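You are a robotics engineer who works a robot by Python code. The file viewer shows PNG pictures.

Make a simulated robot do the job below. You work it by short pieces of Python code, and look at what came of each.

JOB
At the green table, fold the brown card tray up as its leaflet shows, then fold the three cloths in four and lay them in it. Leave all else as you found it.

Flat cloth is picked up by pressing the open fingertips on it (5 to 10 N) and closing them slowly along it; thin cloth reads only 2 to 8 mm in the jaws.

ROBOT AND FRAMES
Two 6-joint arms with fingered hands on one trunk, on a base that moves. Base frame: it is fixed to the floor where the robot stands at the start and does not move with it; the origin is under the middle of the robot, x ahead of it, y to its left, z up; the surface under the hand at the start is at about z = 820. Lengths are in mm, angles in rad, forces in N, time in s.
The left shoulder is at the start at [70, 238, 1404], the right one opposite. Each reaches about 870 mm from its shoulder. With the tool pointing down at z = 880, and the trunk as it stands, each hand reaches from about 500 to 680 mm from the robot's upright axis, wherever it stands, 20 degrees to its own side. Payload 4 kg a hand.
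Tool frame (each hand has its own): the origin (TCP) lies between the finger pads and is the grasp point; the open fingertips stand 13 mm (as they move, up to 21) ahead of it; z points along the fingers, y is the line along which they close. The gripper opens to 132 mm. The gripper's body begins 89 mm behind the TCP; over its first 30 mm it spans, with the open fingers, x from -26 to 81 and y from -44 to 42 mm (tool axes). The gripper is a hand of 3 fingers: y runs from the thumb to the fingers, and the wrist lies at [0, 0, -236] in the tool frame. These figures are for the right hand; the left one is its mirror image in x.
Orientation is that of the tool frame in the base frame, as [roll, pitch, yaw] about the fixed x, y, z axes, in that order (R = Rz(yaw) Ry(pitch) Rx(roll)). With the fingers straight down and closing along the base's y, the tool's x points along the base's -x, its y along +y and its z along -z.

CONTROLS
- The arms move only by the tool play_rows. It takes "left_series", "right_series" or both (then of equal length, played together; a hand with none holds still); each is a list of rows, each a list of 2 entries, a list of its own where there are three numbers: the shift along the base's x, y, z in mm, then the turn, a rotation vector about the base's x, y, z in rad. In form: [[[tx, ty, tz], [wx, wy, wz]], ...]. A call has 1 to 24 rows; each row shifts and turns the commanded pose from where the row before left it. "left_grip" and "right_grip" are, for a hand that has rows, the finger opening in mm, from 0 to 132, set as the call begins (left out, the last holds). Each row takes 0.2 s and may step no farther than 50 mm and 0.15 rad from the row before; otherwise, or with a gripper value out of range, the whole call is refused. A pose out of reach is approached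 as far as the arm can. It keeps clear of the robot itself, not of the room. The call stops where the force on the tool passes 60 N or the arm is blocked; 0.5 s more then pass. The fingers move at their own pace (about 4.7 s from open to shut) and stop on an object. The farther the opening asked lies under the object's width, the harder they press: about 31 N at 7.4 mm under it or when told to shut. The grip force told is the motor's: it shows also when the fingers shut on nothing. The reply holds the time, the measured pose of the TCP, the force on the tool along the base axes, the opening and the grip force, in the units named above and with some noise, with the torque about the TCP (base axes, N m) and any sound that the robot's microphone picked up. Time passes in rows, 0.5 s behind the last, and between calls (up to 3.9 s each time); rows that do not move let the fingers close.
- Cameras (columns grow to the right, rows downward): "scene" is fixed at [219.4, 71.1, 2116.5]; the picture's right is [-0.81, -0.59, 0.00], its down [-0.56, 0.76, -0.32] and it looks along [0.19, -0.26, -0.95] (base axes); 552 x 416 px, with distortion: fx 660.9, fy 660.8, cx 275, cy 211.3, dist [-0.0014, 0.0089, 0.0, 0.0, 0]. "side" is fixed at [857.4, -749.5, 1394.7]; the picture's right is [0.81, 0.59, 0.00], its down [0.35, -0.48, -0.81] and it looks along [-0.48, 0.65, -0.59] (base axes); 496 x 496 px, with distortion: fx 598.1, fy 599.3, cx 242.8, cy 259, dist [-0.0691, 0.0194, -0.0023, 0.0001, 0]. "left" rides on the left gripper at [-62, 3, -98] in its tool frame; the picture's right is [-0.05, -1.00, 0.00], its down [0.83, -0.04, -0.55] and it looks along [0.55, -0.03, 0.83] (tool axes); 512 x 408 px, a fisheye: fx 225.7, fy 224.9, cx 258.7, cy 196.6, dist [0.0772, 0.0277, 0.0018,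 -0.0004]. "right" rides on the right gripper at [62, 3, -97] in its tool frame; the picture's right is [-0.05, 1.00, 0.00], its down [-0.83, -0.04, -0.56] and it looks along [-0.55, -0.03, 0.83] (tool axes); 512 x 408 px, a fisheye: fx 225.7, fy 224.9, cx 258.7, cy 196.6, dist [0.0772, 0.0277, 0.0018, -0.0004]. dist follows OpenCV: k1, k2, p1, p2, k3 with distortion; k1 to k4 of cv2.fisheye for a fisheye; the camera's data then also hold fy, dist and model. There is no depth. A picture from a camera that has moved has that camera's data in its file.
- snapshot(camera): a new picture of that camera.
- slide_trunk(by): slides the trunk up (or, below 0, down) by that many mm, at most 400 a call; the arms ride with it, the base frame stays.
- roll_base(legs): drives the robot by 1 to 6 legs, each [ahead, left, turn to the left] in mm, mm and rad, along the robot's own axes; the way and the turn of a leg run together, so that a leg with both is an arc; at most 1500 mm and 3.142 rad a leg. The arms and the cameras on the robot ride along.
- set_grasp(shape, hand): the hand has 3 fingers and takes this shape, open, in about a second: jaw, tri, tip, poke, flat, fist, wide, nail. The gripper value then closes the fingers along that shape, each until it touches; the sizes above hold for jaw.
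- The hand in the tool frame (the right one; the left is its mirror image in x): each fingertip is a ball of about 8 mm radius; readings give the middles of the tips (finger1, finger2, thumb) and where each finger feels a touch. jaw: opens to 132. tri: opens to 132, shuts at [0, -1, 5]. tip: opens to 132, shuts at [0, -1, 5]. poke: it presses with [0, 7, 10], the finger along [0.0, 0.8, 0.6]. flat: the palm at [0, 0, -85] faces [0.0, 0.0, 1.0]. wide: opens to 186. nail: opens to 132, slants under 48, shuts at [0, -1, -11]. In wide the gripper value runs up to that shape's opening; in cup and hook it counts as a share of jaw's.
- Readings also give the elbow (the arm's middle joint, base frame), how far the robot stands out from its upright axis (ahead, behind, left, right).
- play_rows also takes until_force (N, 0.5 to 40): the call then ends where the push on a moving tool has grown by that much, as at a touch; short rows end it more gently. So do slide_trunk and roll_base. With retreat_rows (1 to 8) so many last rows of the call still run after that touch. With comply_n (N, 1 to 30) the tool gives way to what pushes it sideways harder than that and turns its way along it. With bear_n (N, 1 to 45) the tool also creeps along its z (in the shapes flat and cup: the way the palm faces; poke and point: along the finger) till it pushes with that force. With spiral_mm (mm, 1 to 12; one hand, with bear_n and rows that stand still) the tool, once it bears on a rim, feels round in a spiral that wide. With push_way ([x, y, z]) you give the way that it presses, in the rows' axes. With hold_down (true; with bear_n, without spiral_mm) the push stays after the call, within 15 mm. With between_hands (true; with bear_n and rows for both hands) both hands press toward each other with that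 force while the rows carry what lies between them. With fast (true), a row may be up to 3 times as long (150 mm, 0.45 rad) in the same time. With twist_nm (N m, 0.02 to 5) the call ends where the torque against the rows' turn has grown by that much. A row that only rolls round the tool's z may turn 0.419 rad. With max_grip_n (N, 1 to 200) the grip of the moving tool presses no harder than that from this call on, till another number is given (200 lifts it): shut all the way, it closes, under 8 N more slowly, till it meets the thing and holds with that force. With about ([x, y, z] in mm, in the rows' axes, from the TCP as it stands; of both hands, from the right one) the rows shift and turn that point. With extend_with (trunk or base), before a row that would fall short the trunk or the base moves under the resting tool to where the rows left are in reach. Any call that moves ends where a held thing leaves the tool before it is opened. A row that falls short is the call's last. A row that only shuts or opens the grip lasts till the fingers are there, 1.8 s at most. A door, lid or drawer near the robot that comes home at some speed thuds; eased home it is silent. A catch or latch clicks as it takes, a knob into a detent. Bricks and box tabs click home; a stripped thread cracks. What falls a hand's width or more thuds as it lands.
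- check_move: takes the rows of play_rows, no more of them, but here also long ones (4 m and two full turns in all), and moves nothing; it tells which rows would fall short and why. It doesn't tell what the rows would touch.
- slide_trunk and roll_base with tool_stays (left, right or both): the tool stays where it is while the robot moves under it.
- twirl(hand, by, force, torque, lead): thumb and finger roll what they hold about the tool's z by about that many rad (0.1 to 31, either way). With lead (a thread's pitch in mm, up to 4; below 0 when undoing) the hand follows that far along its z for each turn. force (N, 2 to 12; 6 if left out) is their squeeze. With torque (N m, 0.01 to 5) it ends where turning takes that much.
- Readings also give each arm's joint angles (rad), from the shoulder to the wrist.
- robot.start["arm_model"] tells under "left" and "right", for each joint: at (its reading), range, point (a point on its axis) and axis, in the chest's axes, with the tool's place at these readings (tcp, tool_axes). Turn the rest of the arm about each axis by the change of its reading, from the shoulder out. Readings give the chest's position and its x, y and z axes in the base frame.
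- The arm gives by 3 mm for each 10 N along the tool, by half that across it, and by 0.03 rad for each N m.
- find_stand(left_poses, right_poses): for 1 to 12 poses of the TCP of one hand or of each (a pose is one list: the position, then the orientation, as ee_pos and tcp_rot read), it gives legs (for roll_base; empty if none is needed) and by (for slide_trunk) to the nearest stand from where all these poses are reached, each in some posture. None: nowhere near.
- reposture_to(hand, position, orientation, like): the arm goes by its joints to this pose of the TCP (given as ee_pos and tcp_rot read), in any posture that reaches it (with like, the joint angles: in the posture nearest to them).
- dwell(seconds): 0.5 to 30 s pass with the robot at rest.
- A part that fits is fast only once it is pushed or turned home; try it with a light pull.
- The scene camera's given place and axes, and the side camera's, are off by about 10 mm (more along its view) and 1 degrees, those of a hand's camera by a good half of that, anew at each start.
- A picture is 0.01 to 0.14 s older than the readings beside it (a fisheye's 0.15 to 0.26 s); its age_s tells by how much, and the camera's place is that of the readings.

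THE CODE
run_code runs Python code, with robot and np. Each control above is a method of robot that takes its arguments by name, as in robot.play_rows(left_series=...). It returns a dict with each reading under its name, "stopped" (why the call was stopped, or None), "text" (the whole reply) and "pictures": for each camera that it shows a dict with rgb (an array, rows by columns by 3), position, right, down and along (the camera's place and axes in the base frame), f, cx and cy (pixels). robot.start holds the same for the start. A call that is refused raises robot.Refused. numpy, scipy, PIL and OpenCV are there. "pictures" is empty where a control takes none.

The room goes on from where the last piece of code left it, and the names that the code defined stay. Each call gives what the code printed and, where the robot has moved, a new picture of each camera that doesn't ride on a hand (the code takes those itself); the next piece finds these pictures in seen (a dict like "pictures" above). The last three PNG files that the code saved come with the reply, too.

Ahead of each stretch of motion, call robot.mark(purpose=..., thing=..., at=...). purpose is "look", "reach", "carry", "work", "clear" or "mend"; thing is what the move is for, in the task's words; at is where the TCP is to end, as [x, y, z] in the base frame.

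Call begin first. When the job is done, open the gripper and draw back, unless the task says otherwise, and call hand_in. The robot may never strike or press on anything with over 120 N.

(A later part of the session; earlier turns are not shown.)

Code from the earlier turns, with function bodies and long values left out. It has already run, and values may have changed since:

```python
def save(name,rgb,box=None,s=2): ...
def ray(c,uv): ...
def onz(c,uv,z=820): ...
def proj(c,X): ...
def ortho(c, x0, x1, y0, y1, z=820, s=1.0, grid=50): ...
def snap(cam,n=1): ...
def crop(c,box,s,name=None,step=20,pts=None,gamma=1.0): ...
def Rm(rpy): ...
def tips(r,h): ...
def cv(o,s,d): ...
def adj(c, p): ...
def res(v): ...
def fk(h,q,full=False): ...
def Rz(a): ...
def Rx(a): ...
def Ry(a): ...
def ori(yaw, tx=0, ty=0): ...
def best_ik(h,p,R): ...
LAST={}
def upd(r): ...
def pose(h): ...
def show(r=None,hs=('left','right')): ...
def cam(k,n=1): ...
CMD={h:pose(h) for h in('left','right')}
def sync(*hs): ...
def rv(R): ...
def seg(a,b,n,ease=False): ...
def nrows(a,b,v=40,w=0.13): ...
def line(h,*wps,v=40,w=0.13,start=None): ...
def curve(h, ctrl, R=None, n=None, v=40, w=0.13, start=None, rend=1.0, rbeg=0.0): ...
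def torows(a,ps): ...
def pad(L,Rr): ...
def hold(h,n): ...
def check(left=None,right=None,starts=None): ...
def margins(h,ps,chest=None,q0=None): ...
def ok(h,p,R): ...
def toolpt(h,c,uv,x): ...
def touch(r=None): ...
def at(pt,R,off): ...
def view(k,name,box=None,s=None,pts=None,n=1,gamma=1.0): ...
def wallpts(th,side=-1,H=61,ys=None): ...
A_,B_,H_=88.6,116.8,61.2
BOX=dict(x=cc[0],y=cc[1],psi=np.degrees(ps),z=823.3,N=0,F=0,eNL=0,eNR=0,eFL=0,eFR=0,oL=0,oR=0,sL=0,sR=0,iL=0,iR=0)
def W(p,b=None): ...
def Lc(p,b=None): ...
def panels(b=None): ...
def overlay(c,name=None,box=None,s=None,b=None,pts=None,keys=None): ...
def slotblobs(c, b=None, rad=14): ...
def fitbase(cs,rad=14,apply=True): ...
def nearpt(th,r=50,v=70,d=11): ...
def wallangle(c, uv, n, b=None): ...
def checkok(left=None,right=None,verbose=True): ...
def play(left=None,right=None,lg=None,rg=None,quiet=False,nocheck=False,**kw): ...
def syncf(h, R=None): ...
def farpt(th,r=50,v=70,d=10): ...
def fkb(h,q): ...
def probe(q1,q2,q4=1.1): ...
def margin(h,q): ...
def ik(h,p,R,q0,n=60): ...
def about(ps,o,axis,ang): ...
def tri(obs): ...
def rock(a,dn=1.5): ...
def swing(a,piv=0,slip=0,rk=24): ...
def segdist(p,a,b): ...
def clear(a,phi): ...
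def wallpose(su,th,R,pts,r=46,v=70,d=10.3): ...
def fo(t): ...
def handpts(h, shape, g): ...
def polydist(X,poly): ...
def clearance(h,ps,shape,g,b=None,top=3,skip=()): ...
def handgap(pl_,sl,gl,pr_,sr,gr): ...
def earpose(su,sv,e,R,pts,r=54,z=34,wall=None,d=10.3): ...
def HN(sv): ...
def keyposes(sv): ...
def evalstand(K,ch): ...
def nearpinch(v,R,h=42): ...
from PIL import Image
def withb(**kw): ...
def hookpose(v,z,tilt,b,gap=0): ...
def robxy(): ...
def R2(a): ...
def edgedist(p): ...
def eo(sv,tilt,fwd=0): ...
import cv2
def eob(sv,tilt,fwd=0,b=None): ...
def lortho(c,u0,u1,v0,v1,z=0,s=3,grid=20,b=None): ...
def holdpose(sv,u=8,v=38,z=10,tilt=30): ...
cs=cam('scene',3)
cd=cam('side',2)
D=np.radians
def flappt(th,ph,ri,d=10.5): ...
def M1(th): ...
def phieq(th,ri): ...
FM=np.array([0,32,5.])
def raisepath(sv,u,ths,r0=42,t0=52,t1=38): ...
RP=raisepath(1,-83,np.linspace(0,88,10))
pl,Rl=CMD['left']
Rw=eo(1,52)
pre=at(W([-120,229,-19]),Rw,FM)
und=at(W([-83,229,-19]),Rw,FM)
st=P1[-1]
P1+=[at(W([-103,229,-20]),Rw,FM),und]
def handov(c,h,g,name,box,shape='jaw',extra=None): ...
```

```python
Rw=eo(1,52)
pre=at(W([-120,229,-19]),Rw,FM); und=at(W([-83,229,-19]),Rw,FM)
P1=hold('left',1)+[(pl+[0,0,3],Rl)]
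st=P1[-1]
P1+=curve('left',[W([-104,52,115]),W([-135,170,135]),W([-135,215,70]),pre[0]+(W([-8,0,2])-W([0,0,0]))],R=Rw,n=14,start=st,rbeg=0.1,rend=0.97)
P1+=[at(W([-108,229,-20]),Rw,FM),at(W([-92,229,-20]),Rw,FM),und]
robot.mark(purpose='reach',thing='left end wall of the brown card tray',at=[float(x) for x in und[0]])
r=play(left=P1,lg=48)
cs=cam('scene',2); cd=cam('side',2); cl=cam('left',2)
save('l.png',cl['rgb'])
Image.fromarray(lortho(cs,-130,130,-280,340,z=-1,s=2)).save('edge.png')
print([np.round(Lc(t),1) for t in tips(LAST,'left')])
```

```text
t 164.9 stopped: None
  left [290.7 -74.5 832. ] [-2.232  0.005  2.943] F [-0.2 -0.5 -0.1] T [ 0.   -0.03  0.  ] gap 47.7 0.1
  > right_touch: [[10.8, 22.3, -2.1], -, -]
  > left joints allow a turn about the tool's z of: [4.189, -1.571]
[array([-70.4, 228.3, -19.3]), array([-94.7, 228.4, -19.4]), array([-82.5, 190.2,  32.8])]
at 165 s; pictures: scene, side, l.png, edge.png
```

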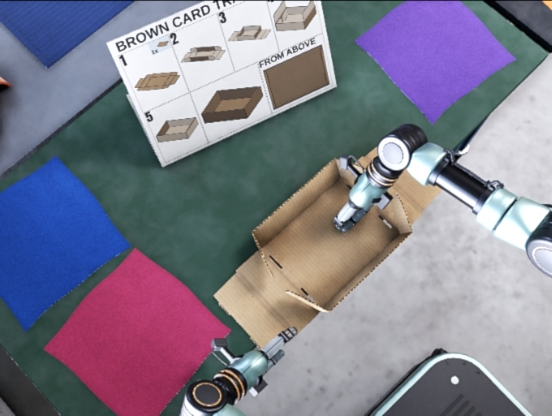

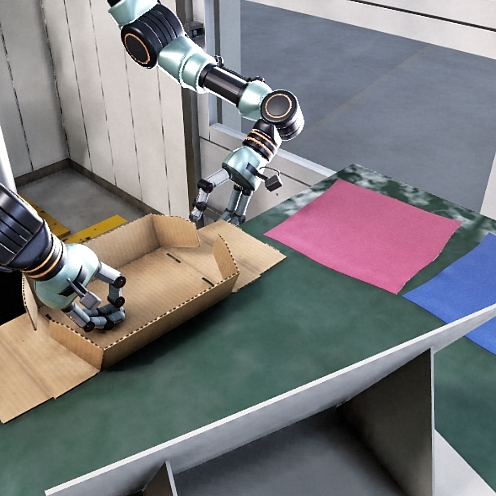

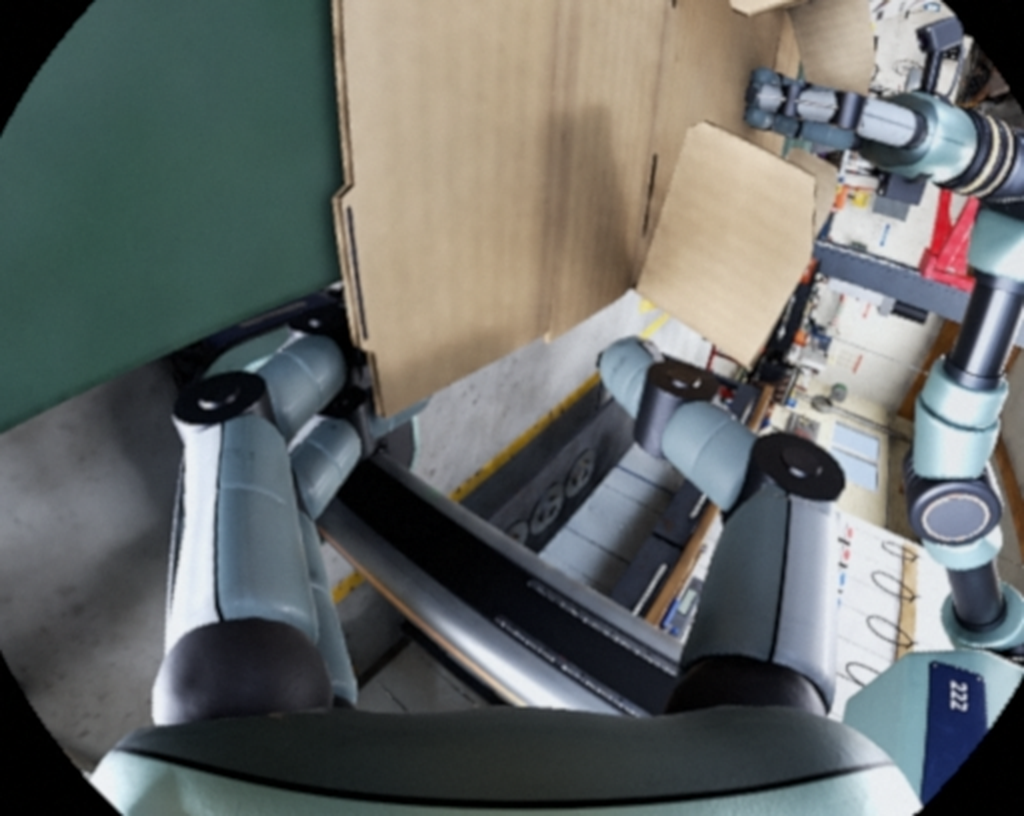

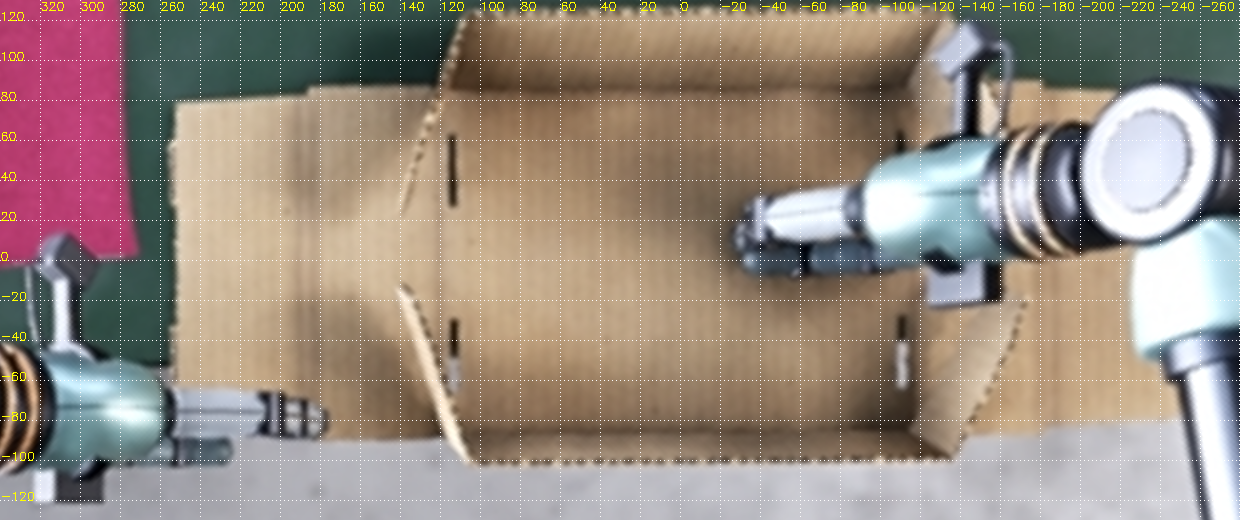

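```python
RP=raisepath(1,-82,np.linspace(0,88,12))
P=[x[0] for x in RP]
robot.mark(purpose='work',thing='left end wall of the brown card tray (fold up)',at=[float(x) for x in P[-1][0]])
r=play(left=P[:10])
cs=cam('scene',2); cd=cam('side',2); cl=cam('left',2); cr=cam('right',2)
th,ph=RP[9][1:3]; BOX.update(oL=th,sL=ph/2,iL=ph/2); print(th,ph)
overlay(cd,'a_side.png',box=(90,130,330,340))
overlay(cl,'l.png'); overlay(cr,'r.png')
```

```text
t 167.3 stopped: None
  left [ 273.4 -168.6  944.4] [-2.438  0.002  2.948] F [ 0.6  0.5 -0.8] T [ 0.01  0.   -0.02] gap 47.2 0.1
  > left_touch: [[-12.1, 24.8, 9.8], -, -]
  > right_touch: [[11.3, 22.1, -2.3], -, -]
  > left joints allow a turn about the tool's z of: [4.712, -1.047]
72.0 34.24989117474584
at 167 s; pictures: scene, side, a_side.png, l.png, r.png
```

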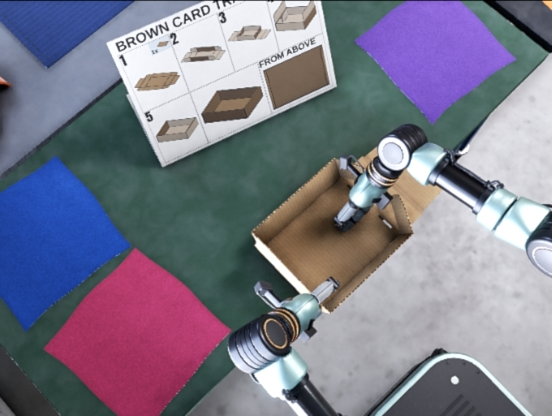

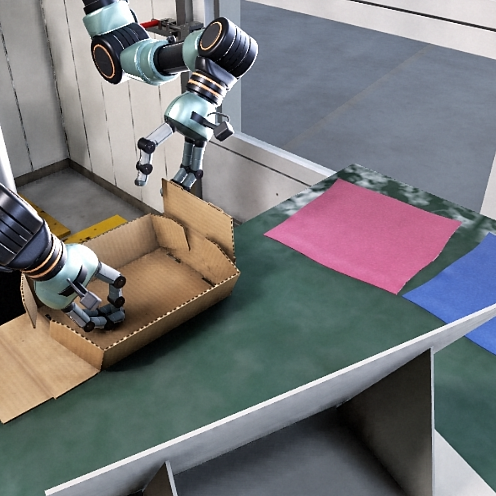

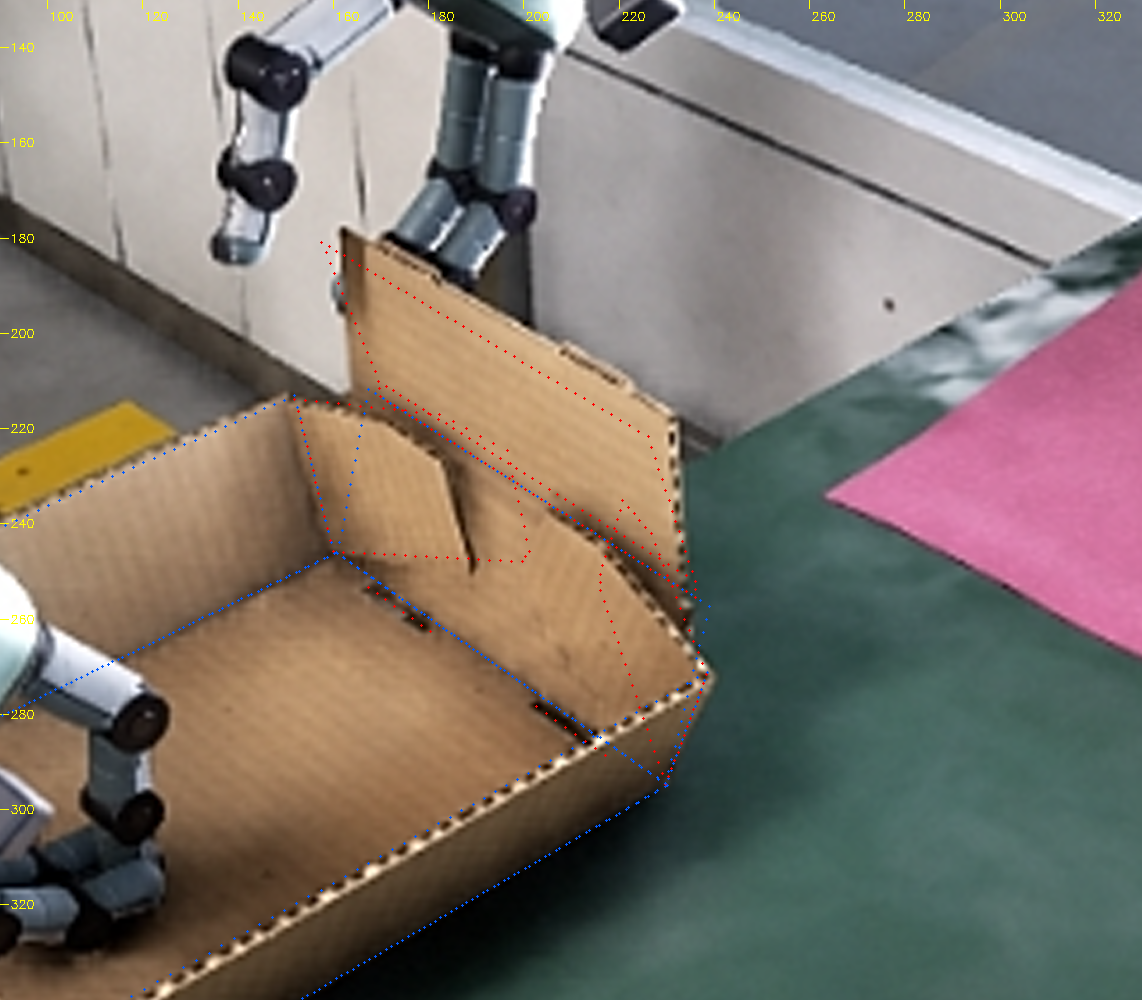

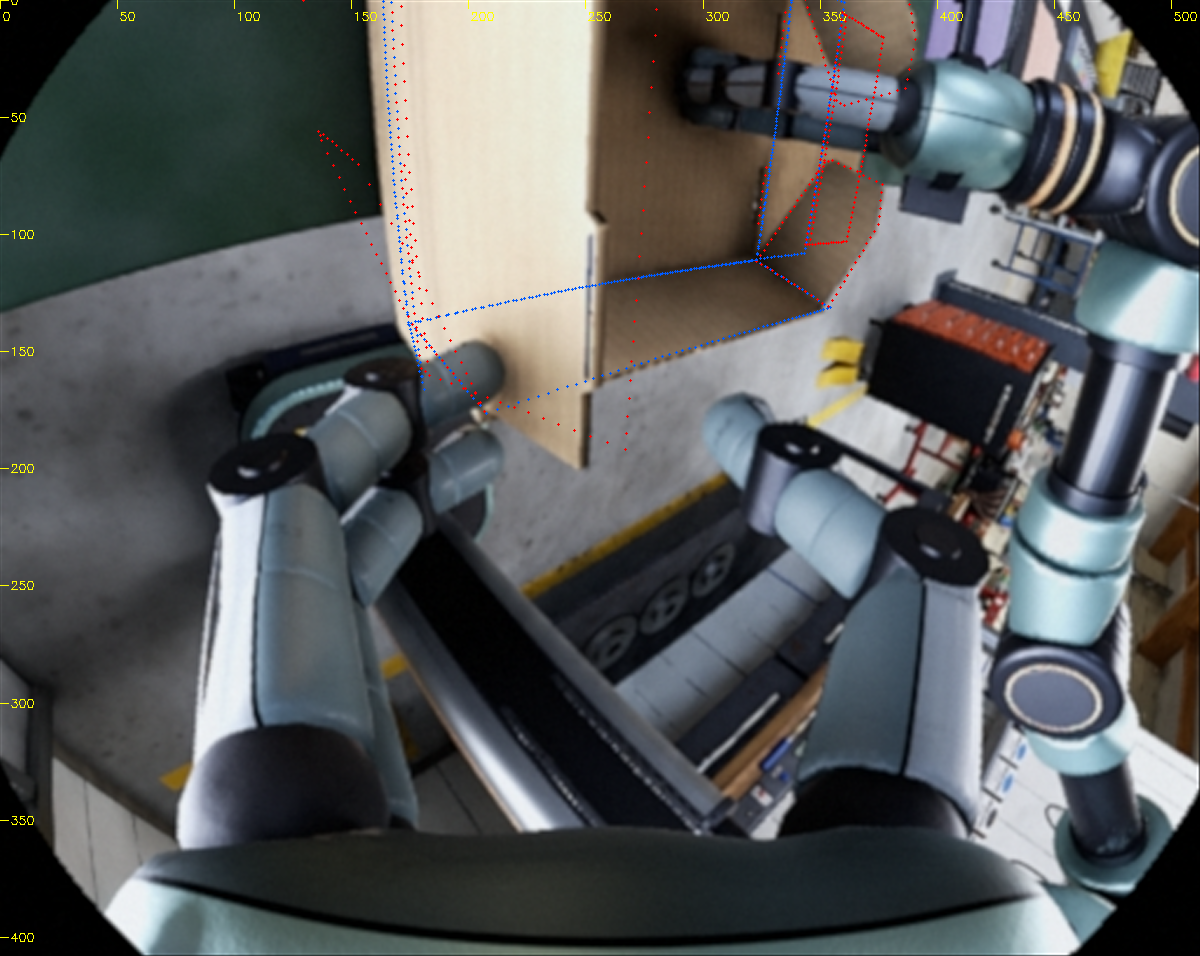

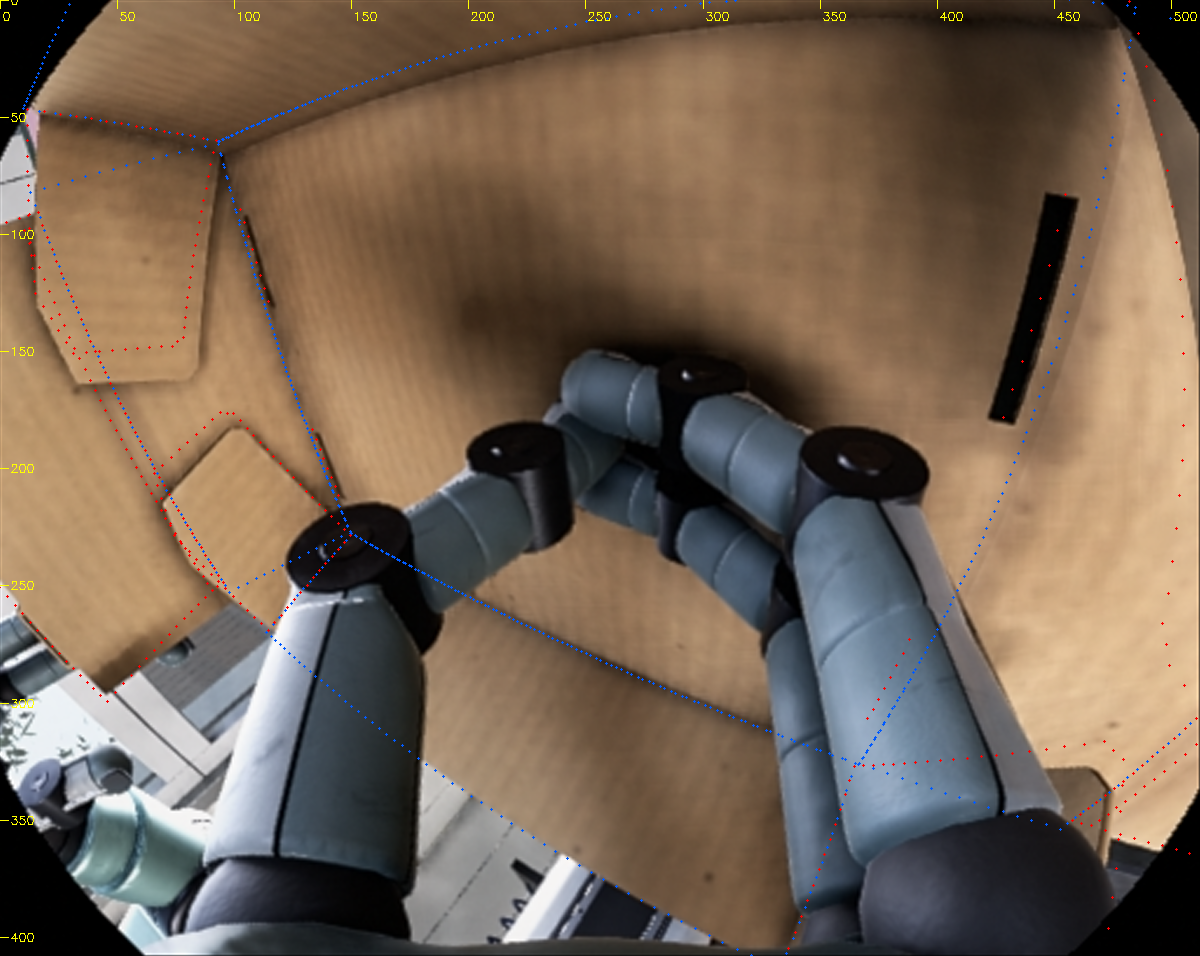

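```python
from scipy.optimize import least_squares
def endpt(sv,th,ph,which,su,ri=63.5):
    if which=='top': v,z=B_+63.5*np.cos(D(th)),63.5*np.sin(D(th)); u=87.8
    else: v,z=flappt(th,ph,ri,0); u=81.2
    return W([su*u,sv*v,z])
def fitend(sv,obs,x0=(80,20)):
    f=lambda x: np.concatenate([np.array(proj(c,np.array([endpt(sv,x[0],x[1],w,su)]))).reshape(2)-np.array(uv) for c,w,su,uv in obs])
    s=least_squares(f,x0); return s.x,np.round(s.fun,1)
print(fitend(1,[(cd,'tip',-1,(161.4,177.4)),(cd,'tip',1,(230.5,217.6)),(cd,'top',1,(234.5,256.6)),(cl,'tip',-1,(250.5,199.0))]))
print(fitend(1,[(cd,'tip',-1,(161.4,177.4)),(cd,'tip',1,(230.5,217.6)),(cl,'tip',-1,(250.5,199.0))]))
print([np.round(Lc(t),1) for t in tips(LAST,'left')])
for th,ph in ((78,20),(80,16),(82,14),(84,10)): print(th,ph,[np.round(flappt(th,ph,ri),1) for ri in (30,35,40)])
crop(cd,(200,205,250,295),10,'c1.png'); crop(cs,(235,215,345,325),8,'c2.png')
```

```text
(array([72.124, 24.433]), array([ 1.5, -0.1,  1.3, -0.1,  4.3,  0.6,  2.1,  2. ]))
(array([69.22 , 30.425]), array([1.4, 0.9, 1.1, 0.9, 0.7, 0.3]))
[array([-70. , 137.4,  97.1]), array([-93.7, 138.1,  96.8]), array([-81.1,  90. , 140. ])]
78 20 [array([136.4,  99.3]), array([135.7, 104.2]), array([135. , 109.2])]
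80 16 [array([135.3,  99.5]), array([134.8, 104.4]), array([134.3, 109.4])]
82 14 [array([133. ,  99.8]), array([132.5, 104.8]), array([132. , 109.8])]
84 10 [array([131.9,  99.8]), array([131.6, 104.8]), array([131.2, 109.8])]
at 167 s; pictures: c1.png, c2.png
```

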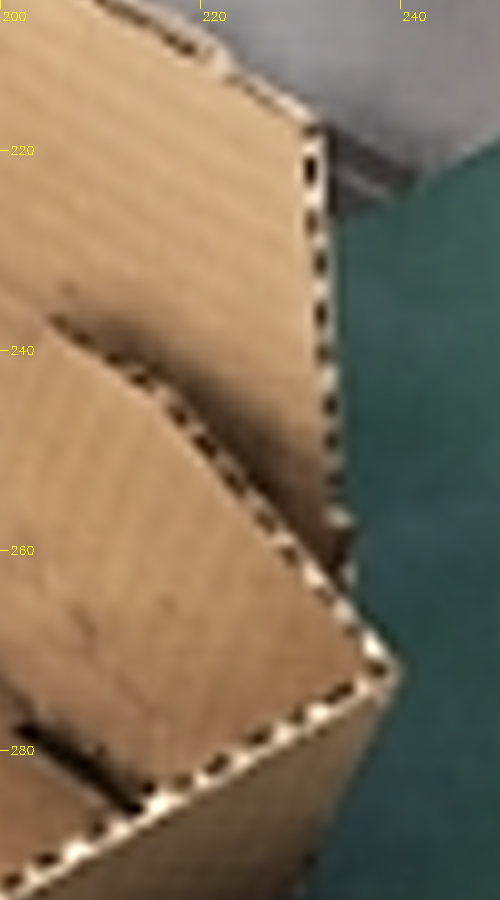

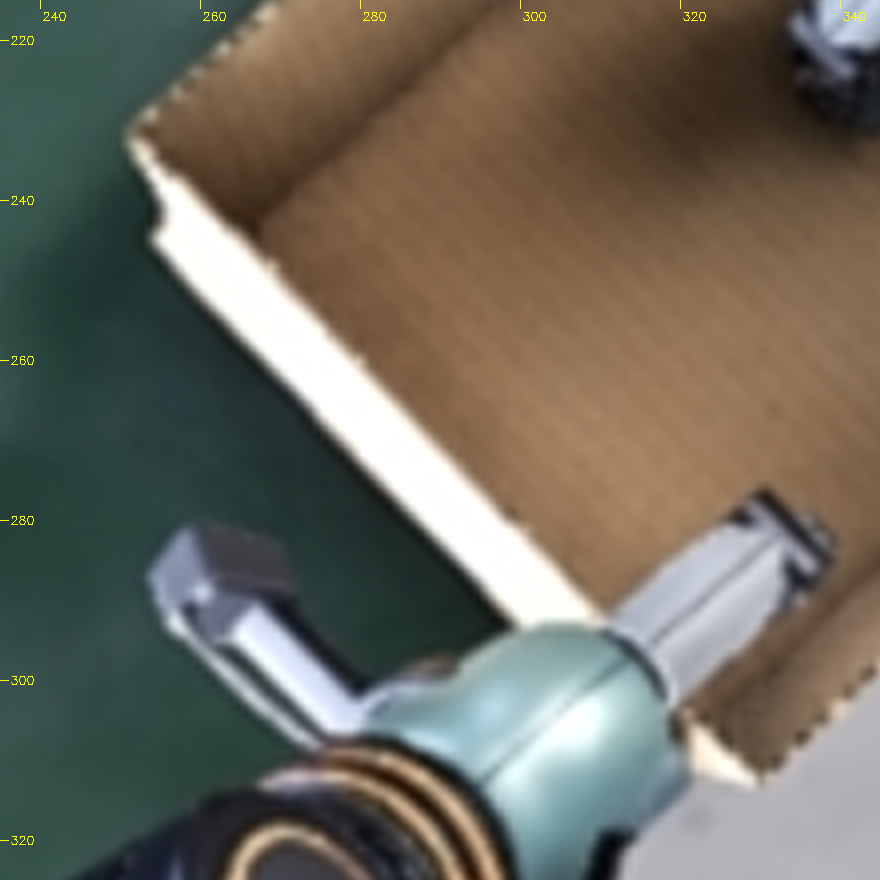

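```python
def fp(sv,u,v,z,tilt,off=FM): return at(W([u,sv*v,z]),eo(sv,tilt),off)
P=[fp(1,-82,126,98.5,39.5),fp(1,-82,116,98,38.5),fp(1,-82,108,97,38)]
r=play(left=P)
cd=cam('side',2); cr=cam('right',1)
crop(cd,(130,150,260,310),6,'c1.png'); save('r.png',cr['rgb'],(0,0,260,408),3)
```

```text
t 168.5 stopped: None
  left [ 267.6 -199.   944.8] [-2.477  0.003  2.948] F [1.  2.2 0.6] T [ 0.08 -0.03  0.  ] gap 48.4 0.1
  > left_touch: [[-13.5, 33.0, 14.2], -, -]
  > right_touch: [[10.9, 22.7, -2.5], -, -]
  > left joints allow a turn about the tool's z of: [4.712, -1.047]
at 168 s; pictures: scene, side, c1.png, r.png
```

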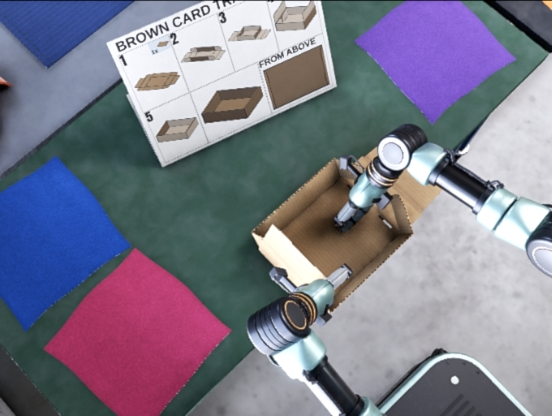

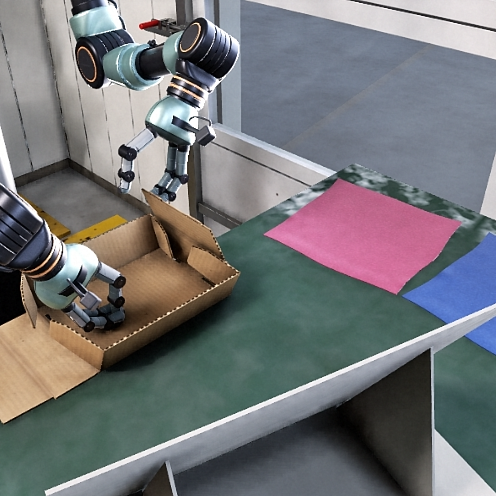

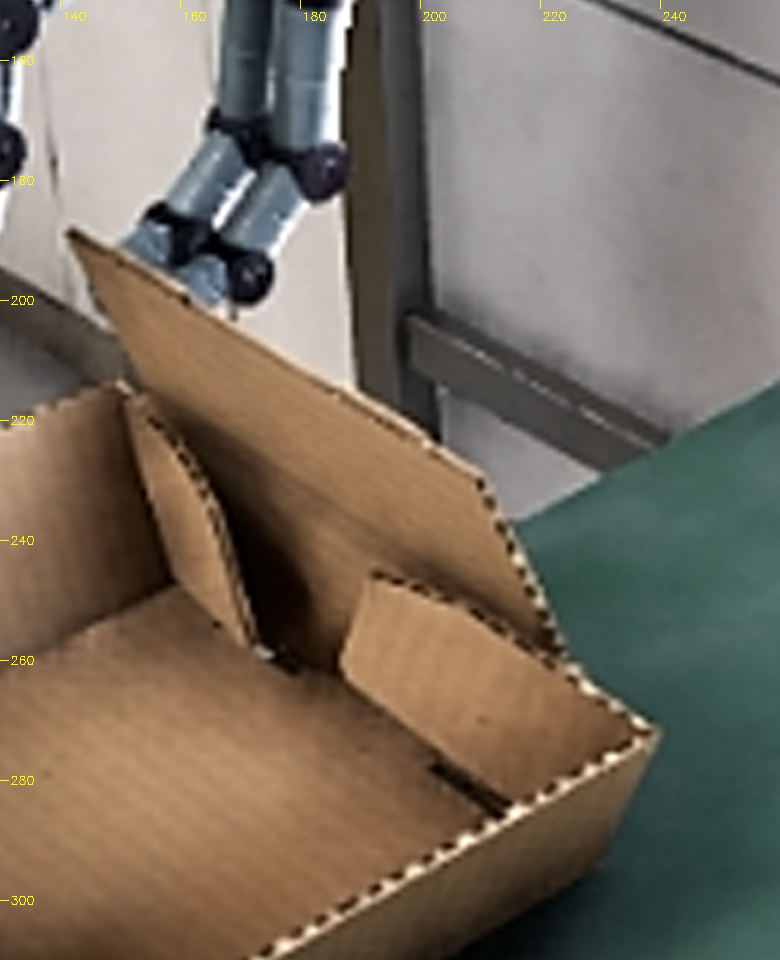

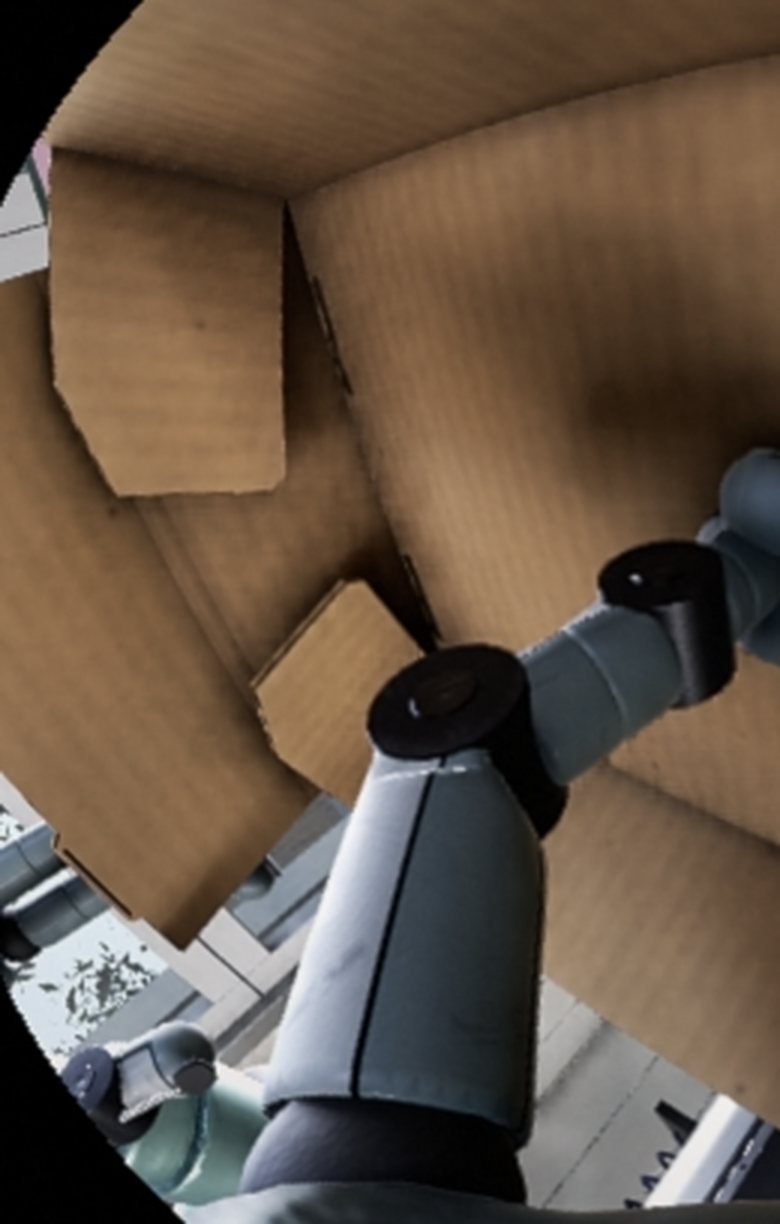

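```python
print(fitend(1,[(cd,'tip',-1,(141.0,188.0)),(cd,'tip',1,(209.2,229.6)),(cr,'tip',-1,(60.5,316))]))
print([np.round(Lc(t),1) for t in tips(LAST,'left')])
P=[fp(1,-82,116,104,38),fp(1,-82,122,122,38),fp(1,-78,120,146,37),fp(1,-66,106,160,36)]
robot.mark(purpose='clear',thing='left end wall of the brown card tray',at=[float(x) for x in P[-1][0]])
r=play(left=P)
cd=cam('side',2); cr=cam('right',1); cs=cam('scene',2)
crop(cd,(130,150,310,310),6,'c1.png'); crop(cs,(200,200,360,360),6,'c2.png')
```

```text
(array([86.71 , 32.735]), array([ 0.4,  1.1,  0.1,  2.1, -1.8,  0.3]))
[array([-69.1, 108.2,  97.2]), array([-93.5, 108. ,  98. ]), array([-80.9,  58.4, 139.4])]
t 169.9 stopped: None
  left [ 282.2 -205.4 1006.8] [-2.517  0.002  2.95 ] F [ 0.  -0.3 -0.2] T [-0.01 -0.01 -0.02] gap 47.5 0.0
  > right_touch: [[11.0, 22.0, -2.6], -, -]
  > left joints allow a turn about the tool's z of: [4.887, -1.047]
at 170 s; pictures: scene, side, c1.png, c2.png
```

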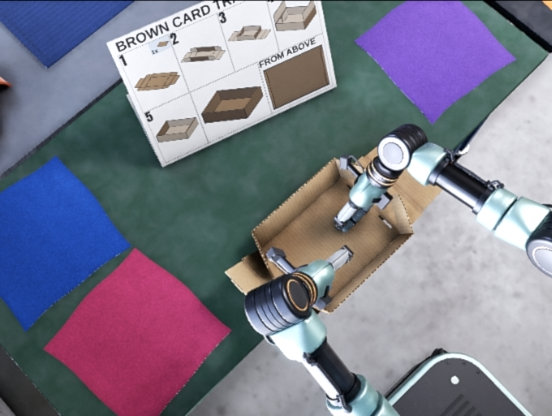

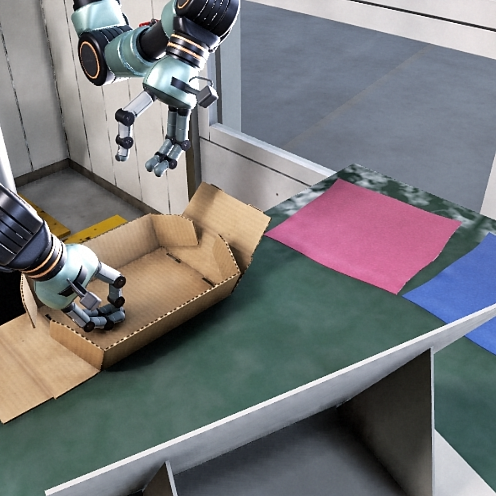

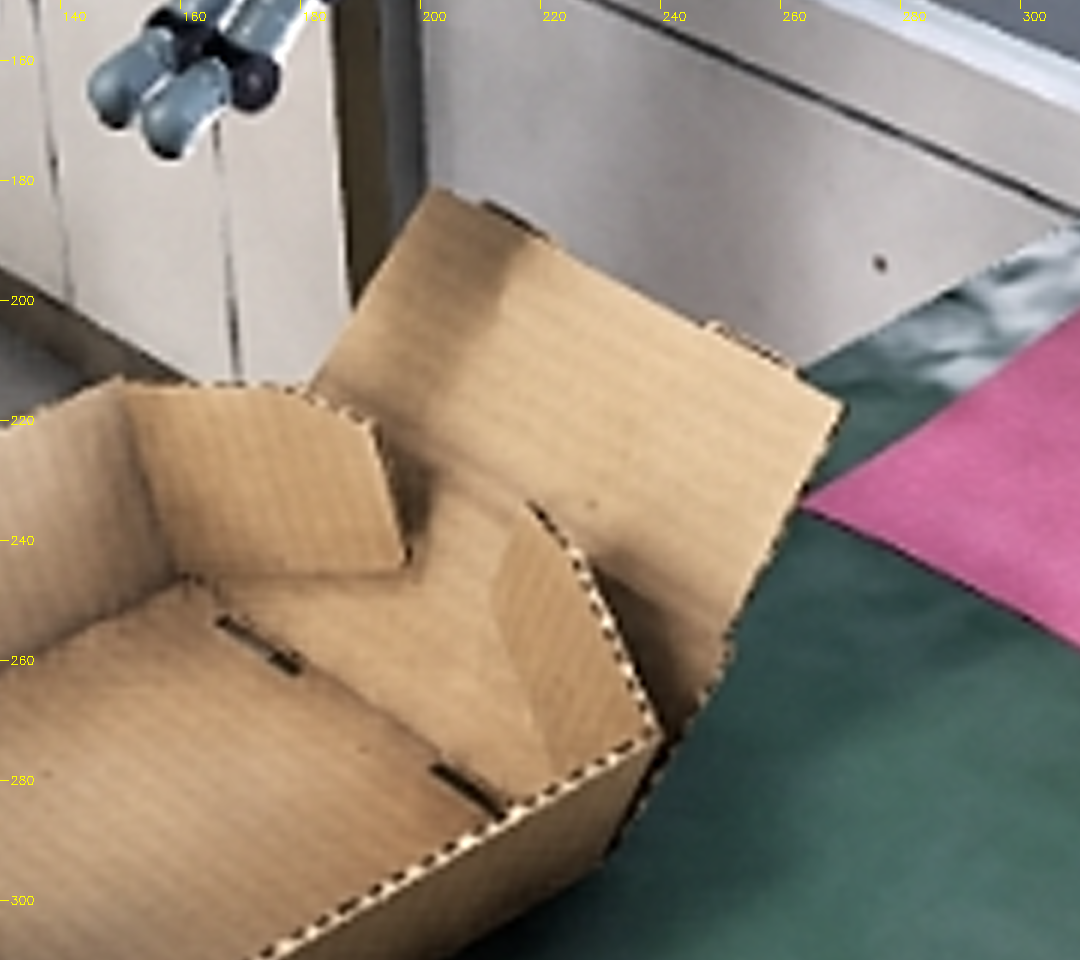

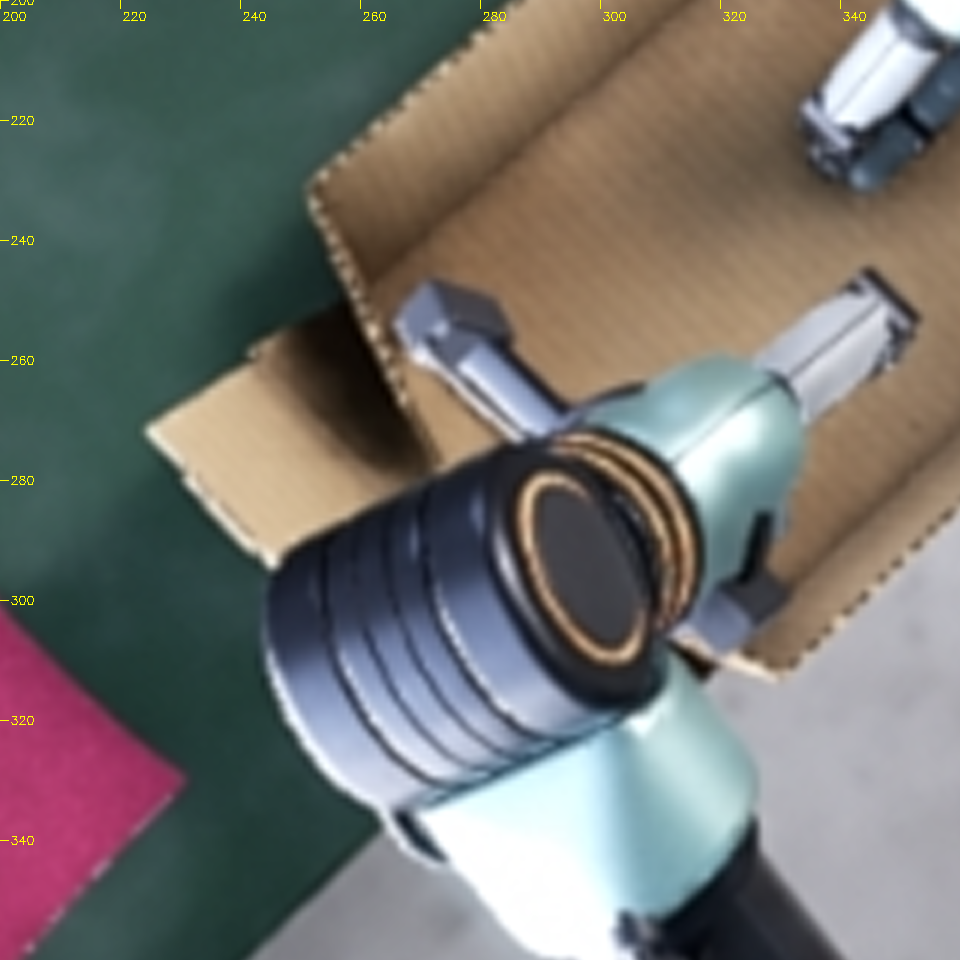

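```python
print(fitend(1,[(cd,'tip',-1,(202.5,181.2)),(cd,'tip',1,(270.0,217.0)),(cs,'tip',1,(224,271.5))],x0=(40,3)))
BOX.update(oL=41,sL=1,iL=1,eFL=68,eNL=70)
fitbase([cs,cd],rad=8,apply=False)
print(CMD['right'][0],pose('right')[0])
def leavehold(h):
    p,R=CMD[h]; return [(p+[0,0,12],R),(p+[0,0,30],R)]
sv=-1; Rw=eo(sv,52)
PR=leavehold('right')
PR+=curve('right',[W([5,-45,120]),W([-90,-120,160]),W([-135,-215,90]),fp(sv,-128,229,-17,52)[0]],R=Rw,n=11,start=PR[-1],rbeg=0.0,rend=0.9)
PR+=[fp(sv,-108,229,-20,52),fp(sv,-84,229,-20,52),fp(sv,-67,229,-19,52)]
tg=holdpose(1,8,40,9.5)
PL=curve('left',[W([-20,50,165]),W([8,42,80]),tg[0]],R=tg[1],n=9)
for i,ps in enumerate(PR):
    g=min(48,5.6*(i+1)); pl_=PL[min(i,len(PL)-1)]; gl=max(0,48-5.6*(i+1))
    print(i,np.round(Lc(ps[0])),clearance('right',ps,'jaw',g,top=2,skip=('table','base'))[-1:],clearance('right',ps,'jaw',g,top=1,skip=('table','base')),clearance('left',pl_,'jaw',gl,top=1,skip=('table','base')),handgap(pl_,'jaw',gl,ps,'jaw',g)[0])
RPR=raisepath(-1,-67,np.linspace(0,88,12))
print(margins('right',PR+[x[0] for x in RPR])[0],margins('left',PL)[0])
```

```text
(array([38.865, 12.134]), array([ 0.9, -0.8,  1.6,  1.1,  0.7, -2. ]))
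slot1L [ 41.6 113.1   0. ] too few
[ 332.122 -341.395  826.774] [ 332.5 -340.8  831.8]
0 [  9. -41.  15.] [(16.3, 'eFR', 'palm')] [(1.0, 'table', 'f1d0')] [(85.8, 'eNL', 'f2d0')] 116.0
1 [  9. -41.  33.] [(22.5, 'eFR', 'f1p4')] [(17.6, 'table', 'f1d0')] [(77.3, 'eNL', 'f2m0')] 93.2
2 [  4. -46.  62.] [(44.1, 'table', 'f1d0')] [(27.5, 'eFR', 'f1p1')] [(67.9, 'eNL', 'f2m0')] 62.3
3 [ -8. -57.  86.] [(39.0, 'eNR', 'f2p0')] [(33.6, 'eFR', 'f1p0')] [(60.8, 'eNL', 'f2m1')] 52.6
4 [-25. -73. 103.] [(45.4, 'eFR', 'f1m1')] [(32.7, 'eNR', 'f2m1')] [(53.4, 'eNL', 'f2p0')] 64.7
5 [-45. -93. 113.] [(48.6, 'N', 'f2d0')] [(25.6, 'eNR', 'f2m0')] [(45.4, 'eNL', 'f2p0')] 89.8
6 [ -64. -114.  116.] [(37.8, 'N', 'f2d0')] [(20.3, 'eNR', 'f1d0')] [(41.2, 'eFL', 'f1p1')] 123.4
7 [ -82. -137.  113.] [(40.4, 'N', 'f2d0')] [(21.3, 'eNR', 'f1d0')] [(23.9, 'table', 'f1d0')] 155.8
8 [ -99. -159.  103.] [(55.3, 'N', 'f2d0')] [(39.7, 'eNR', 'f1d0')] [(2.8, 'table', 'f1d0')] 186.4
9 [-112. -180.   87.] [(53.0, 'N', 'thd0')] [(51.9, 'eNR', 'thd0')] [(2.8, 'table', 'f1d0')] 208.0
10 [-122. -197.   66.] [(38.8, 'iR', 'f1d0')] [(33.8, 'table', 'f1d0')] [(2.8, 'table', 'f1d0')] 224.2
11 [-128. -209.   40.] [(26.7, 'iR', 'f1m0')] [(7.2, 'table', 'f1d0')] [(2.8, 'table', 'f1d0')] 234.2
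12 [-128. -213.   11.] [(24.8, 'iR', 'f1m0')] [(-21.7, 'table', 'f1d0')] [(2.8, 'table', 'f1d0')] 236.7
13 [-108. -213.    8.] [(8.8, 'iR', 'f1m1')] [(-24.7, 'table', 'f1d0')] [(2.8, 'table', 'f1d0')] 226.7
14 [ -84. -213.    8.] [(2.6, 'iR', 'f1m1')] [(-24.7, 'table', 'f1d0')] [(2.8, 'table', 'f1d0')] 216.3
15 [ -67. -213.    9.] [(1.8, 'iR', 'f1m1')] [(-23.7, 'table', 'f1d0')] [(2.8, 'table', 'f1d0')] 210.2
[0.11, 0.1, 0.1, 0.11, 0.14, 0.18, 0.21, 0.23, 0.27, 0.31, 0.36, 0.39, 0.42, 0.42, 0.42, 0.43, 0.42, 0.38, 0.36, 0.33, 0.3, 0.28, 0.26, 0.23, 0.21, 0.2, 0.18, 0.14] [0.06, 0.11, 0.12, 0.12, 0.11, 0.11, 0.12, 0.12, 0.13]
at 170 s; pictures: none, as the robot has not moved
```

```python
robot.mark(purpose='reach',thing='right end wall of the brown card tray (left hand takes over holding the floor)',at=[float(x) for x in PR[12][0]])
r=play(left=PL,right=PR[:13],lg=0,rg=48,max_grip_n=200)
robot.mark(purpose='work',thing='brown card tray (hold its floor down)',at=[float(x) for x in tg[0]-[0,0,3]])
r=play(left=hold('left',4),bear_n=20,push_way=[0,0,-1],hold_down=True)
cs=cam('scene',3); cd=cam('side',2); cr=cam('right',2)
fitbase([cs,cd],rad=8,apply=False)
Image.fromarray(lortho(cs,-130,130,-340,280,z=-1,s=2)).save('edge.png'); overlay(cr,'r.png')
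```

```text
t 173.6 stopped: None
  left [ 347.8 -263.6  838.9] [-2.616  0.     2.943] F [ 0.  -0.2  0.1] T [ 0.03 -0.01 -0.01] gap 0.0 3.6
  right [ 161.8 -484.5  828.8] [-2.234  0.    -0.197] F [-0.2  0.3  0.3] T [-0.06 -0.01 -0.04] gap 47.5 0.1
  > left joints allow a turn about the tool's z of: [4.538, -1.396]
  > right joints allow a turn about the tool's z of: [1.571, -4.363]
t 174.9 stopped: None
  left [ 348.3 -261.5  832.7] [-2.616  0.004  2.943] F [-3.6  4.8 17. ] T [0.11 0.   0.  ] gap 0.0 3.0
  > left_touch: [-, [10.6, 2.4, 7.1], -]
  > left joints allow a turn about the tool's z of: [4.538, -1.396]
slot-1L [-46.  101.9   0. ] slot1R [  47.3 -112.2    0. ] slot1L [ 39. 113.   0.] 
fit [ 328.34  -300.554   -9.229] rms 3.854856687341131
at 175 s; pictures: scene, side, edge.png, r.png
```

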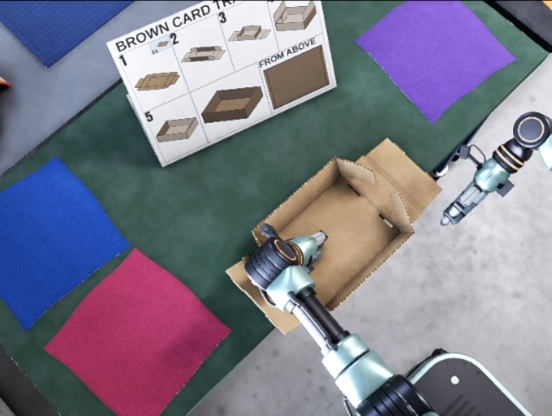

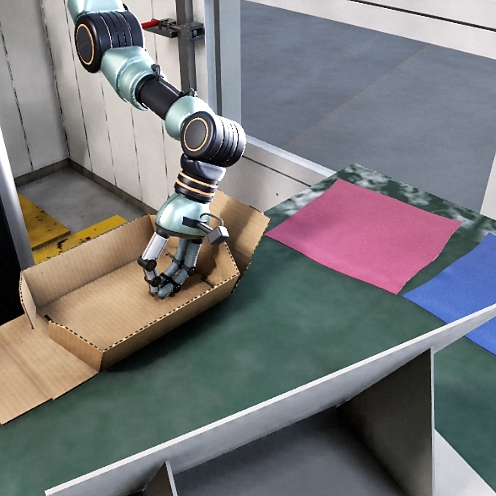

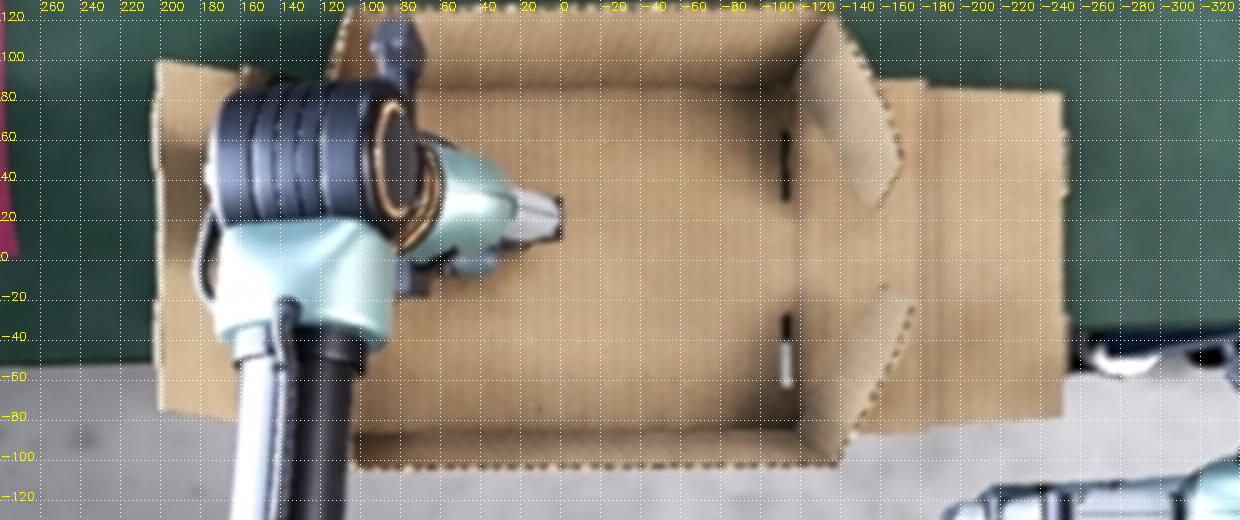

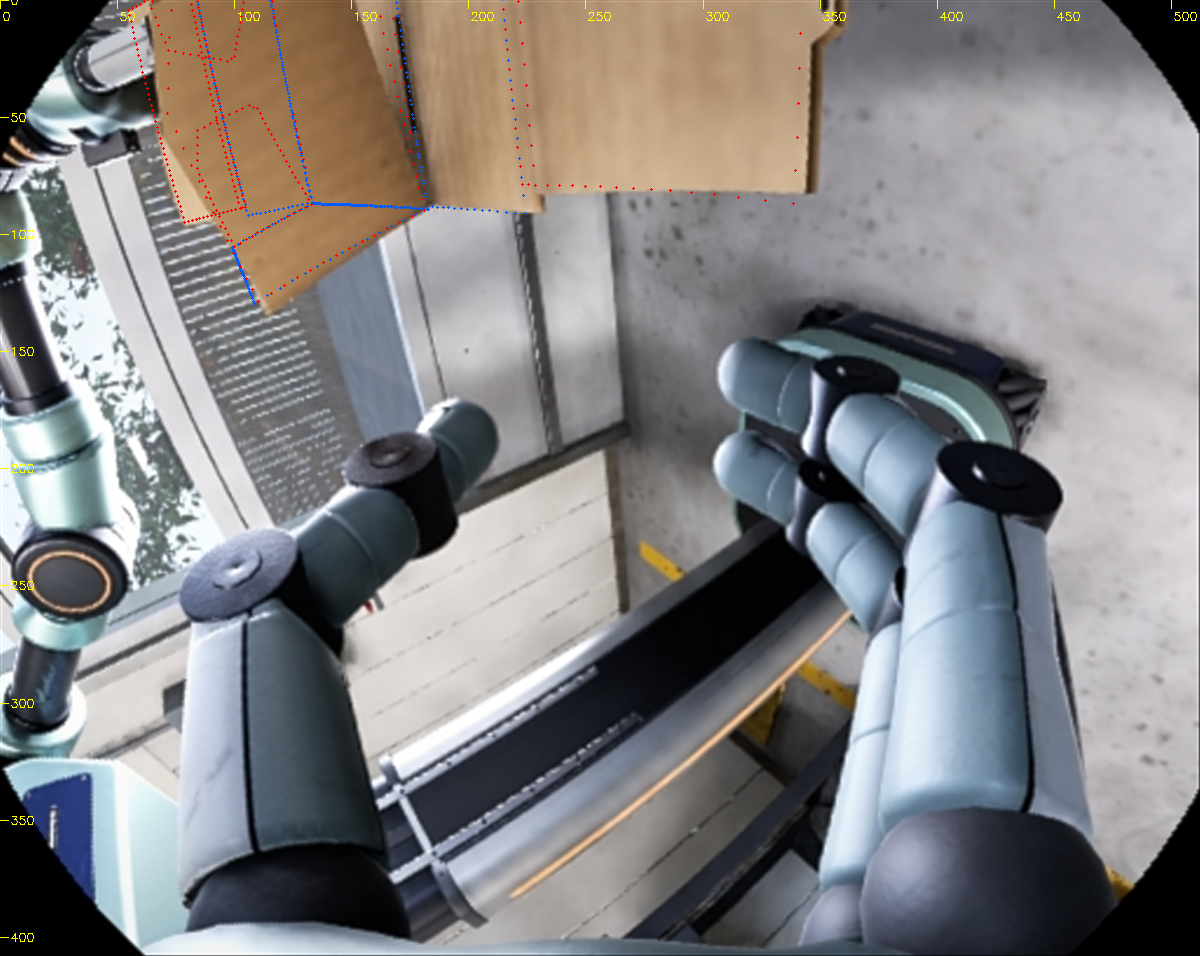

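```python
BOX.update(x=330.9,y=-299.6,psi=-10.7)
sv=-1
P0=[fp(sv,-108,229,-20,52),fp(sv,-86,229,-20,52),fp(sv,-70,229,-18,52)]
robot.mark(purpose='reach',thing='right end wall of the brown card tray',at=[float(x) for x in P0[-1][0]])
RPR=raisepath(-1,-69,np.linspace(0,88,12))
P=[x[0] for x in RPR][:10]+[fp(sv,-69,124,98.5,39.5),fp(sv,-69,114,98,38.5),fp(sv,-69,107,97,38)]
r=play(right=P0,quiet=True)
robot.mark(purpose='work',thing='right end wall of the brown card tray (fold up)',at=[float(x) for x in P[-1][0]])
r=play(right=P)
cs=cam('scene',2); cd=cam('side',2); cl=cam('left',2)
crop(cd,(0,200,200,420),5,'c1.png'); save('l.png',cl['rgb'])
```

```text
t 179.9 stopped: None
  right [ 245.7 -371.7  939.2] [-2.48   0.    -0.189] F [-0.3 -3.1  2.3] T [-0.16  0.01 -0.01] gap 47.5 0.1
  > left_touch: [[-10.5, 3.0, 6.7], [10.6, 3.4, 5.9], -]
  > right_touch: [[11.8, 31.3, 14.7], [-9.6, 33.0, 14.0], -]
  > right joints allow a turn about the tool's z of: [1.222, -4.712]
at 180 s; pictures: scene, side, c1.png, l.png
```

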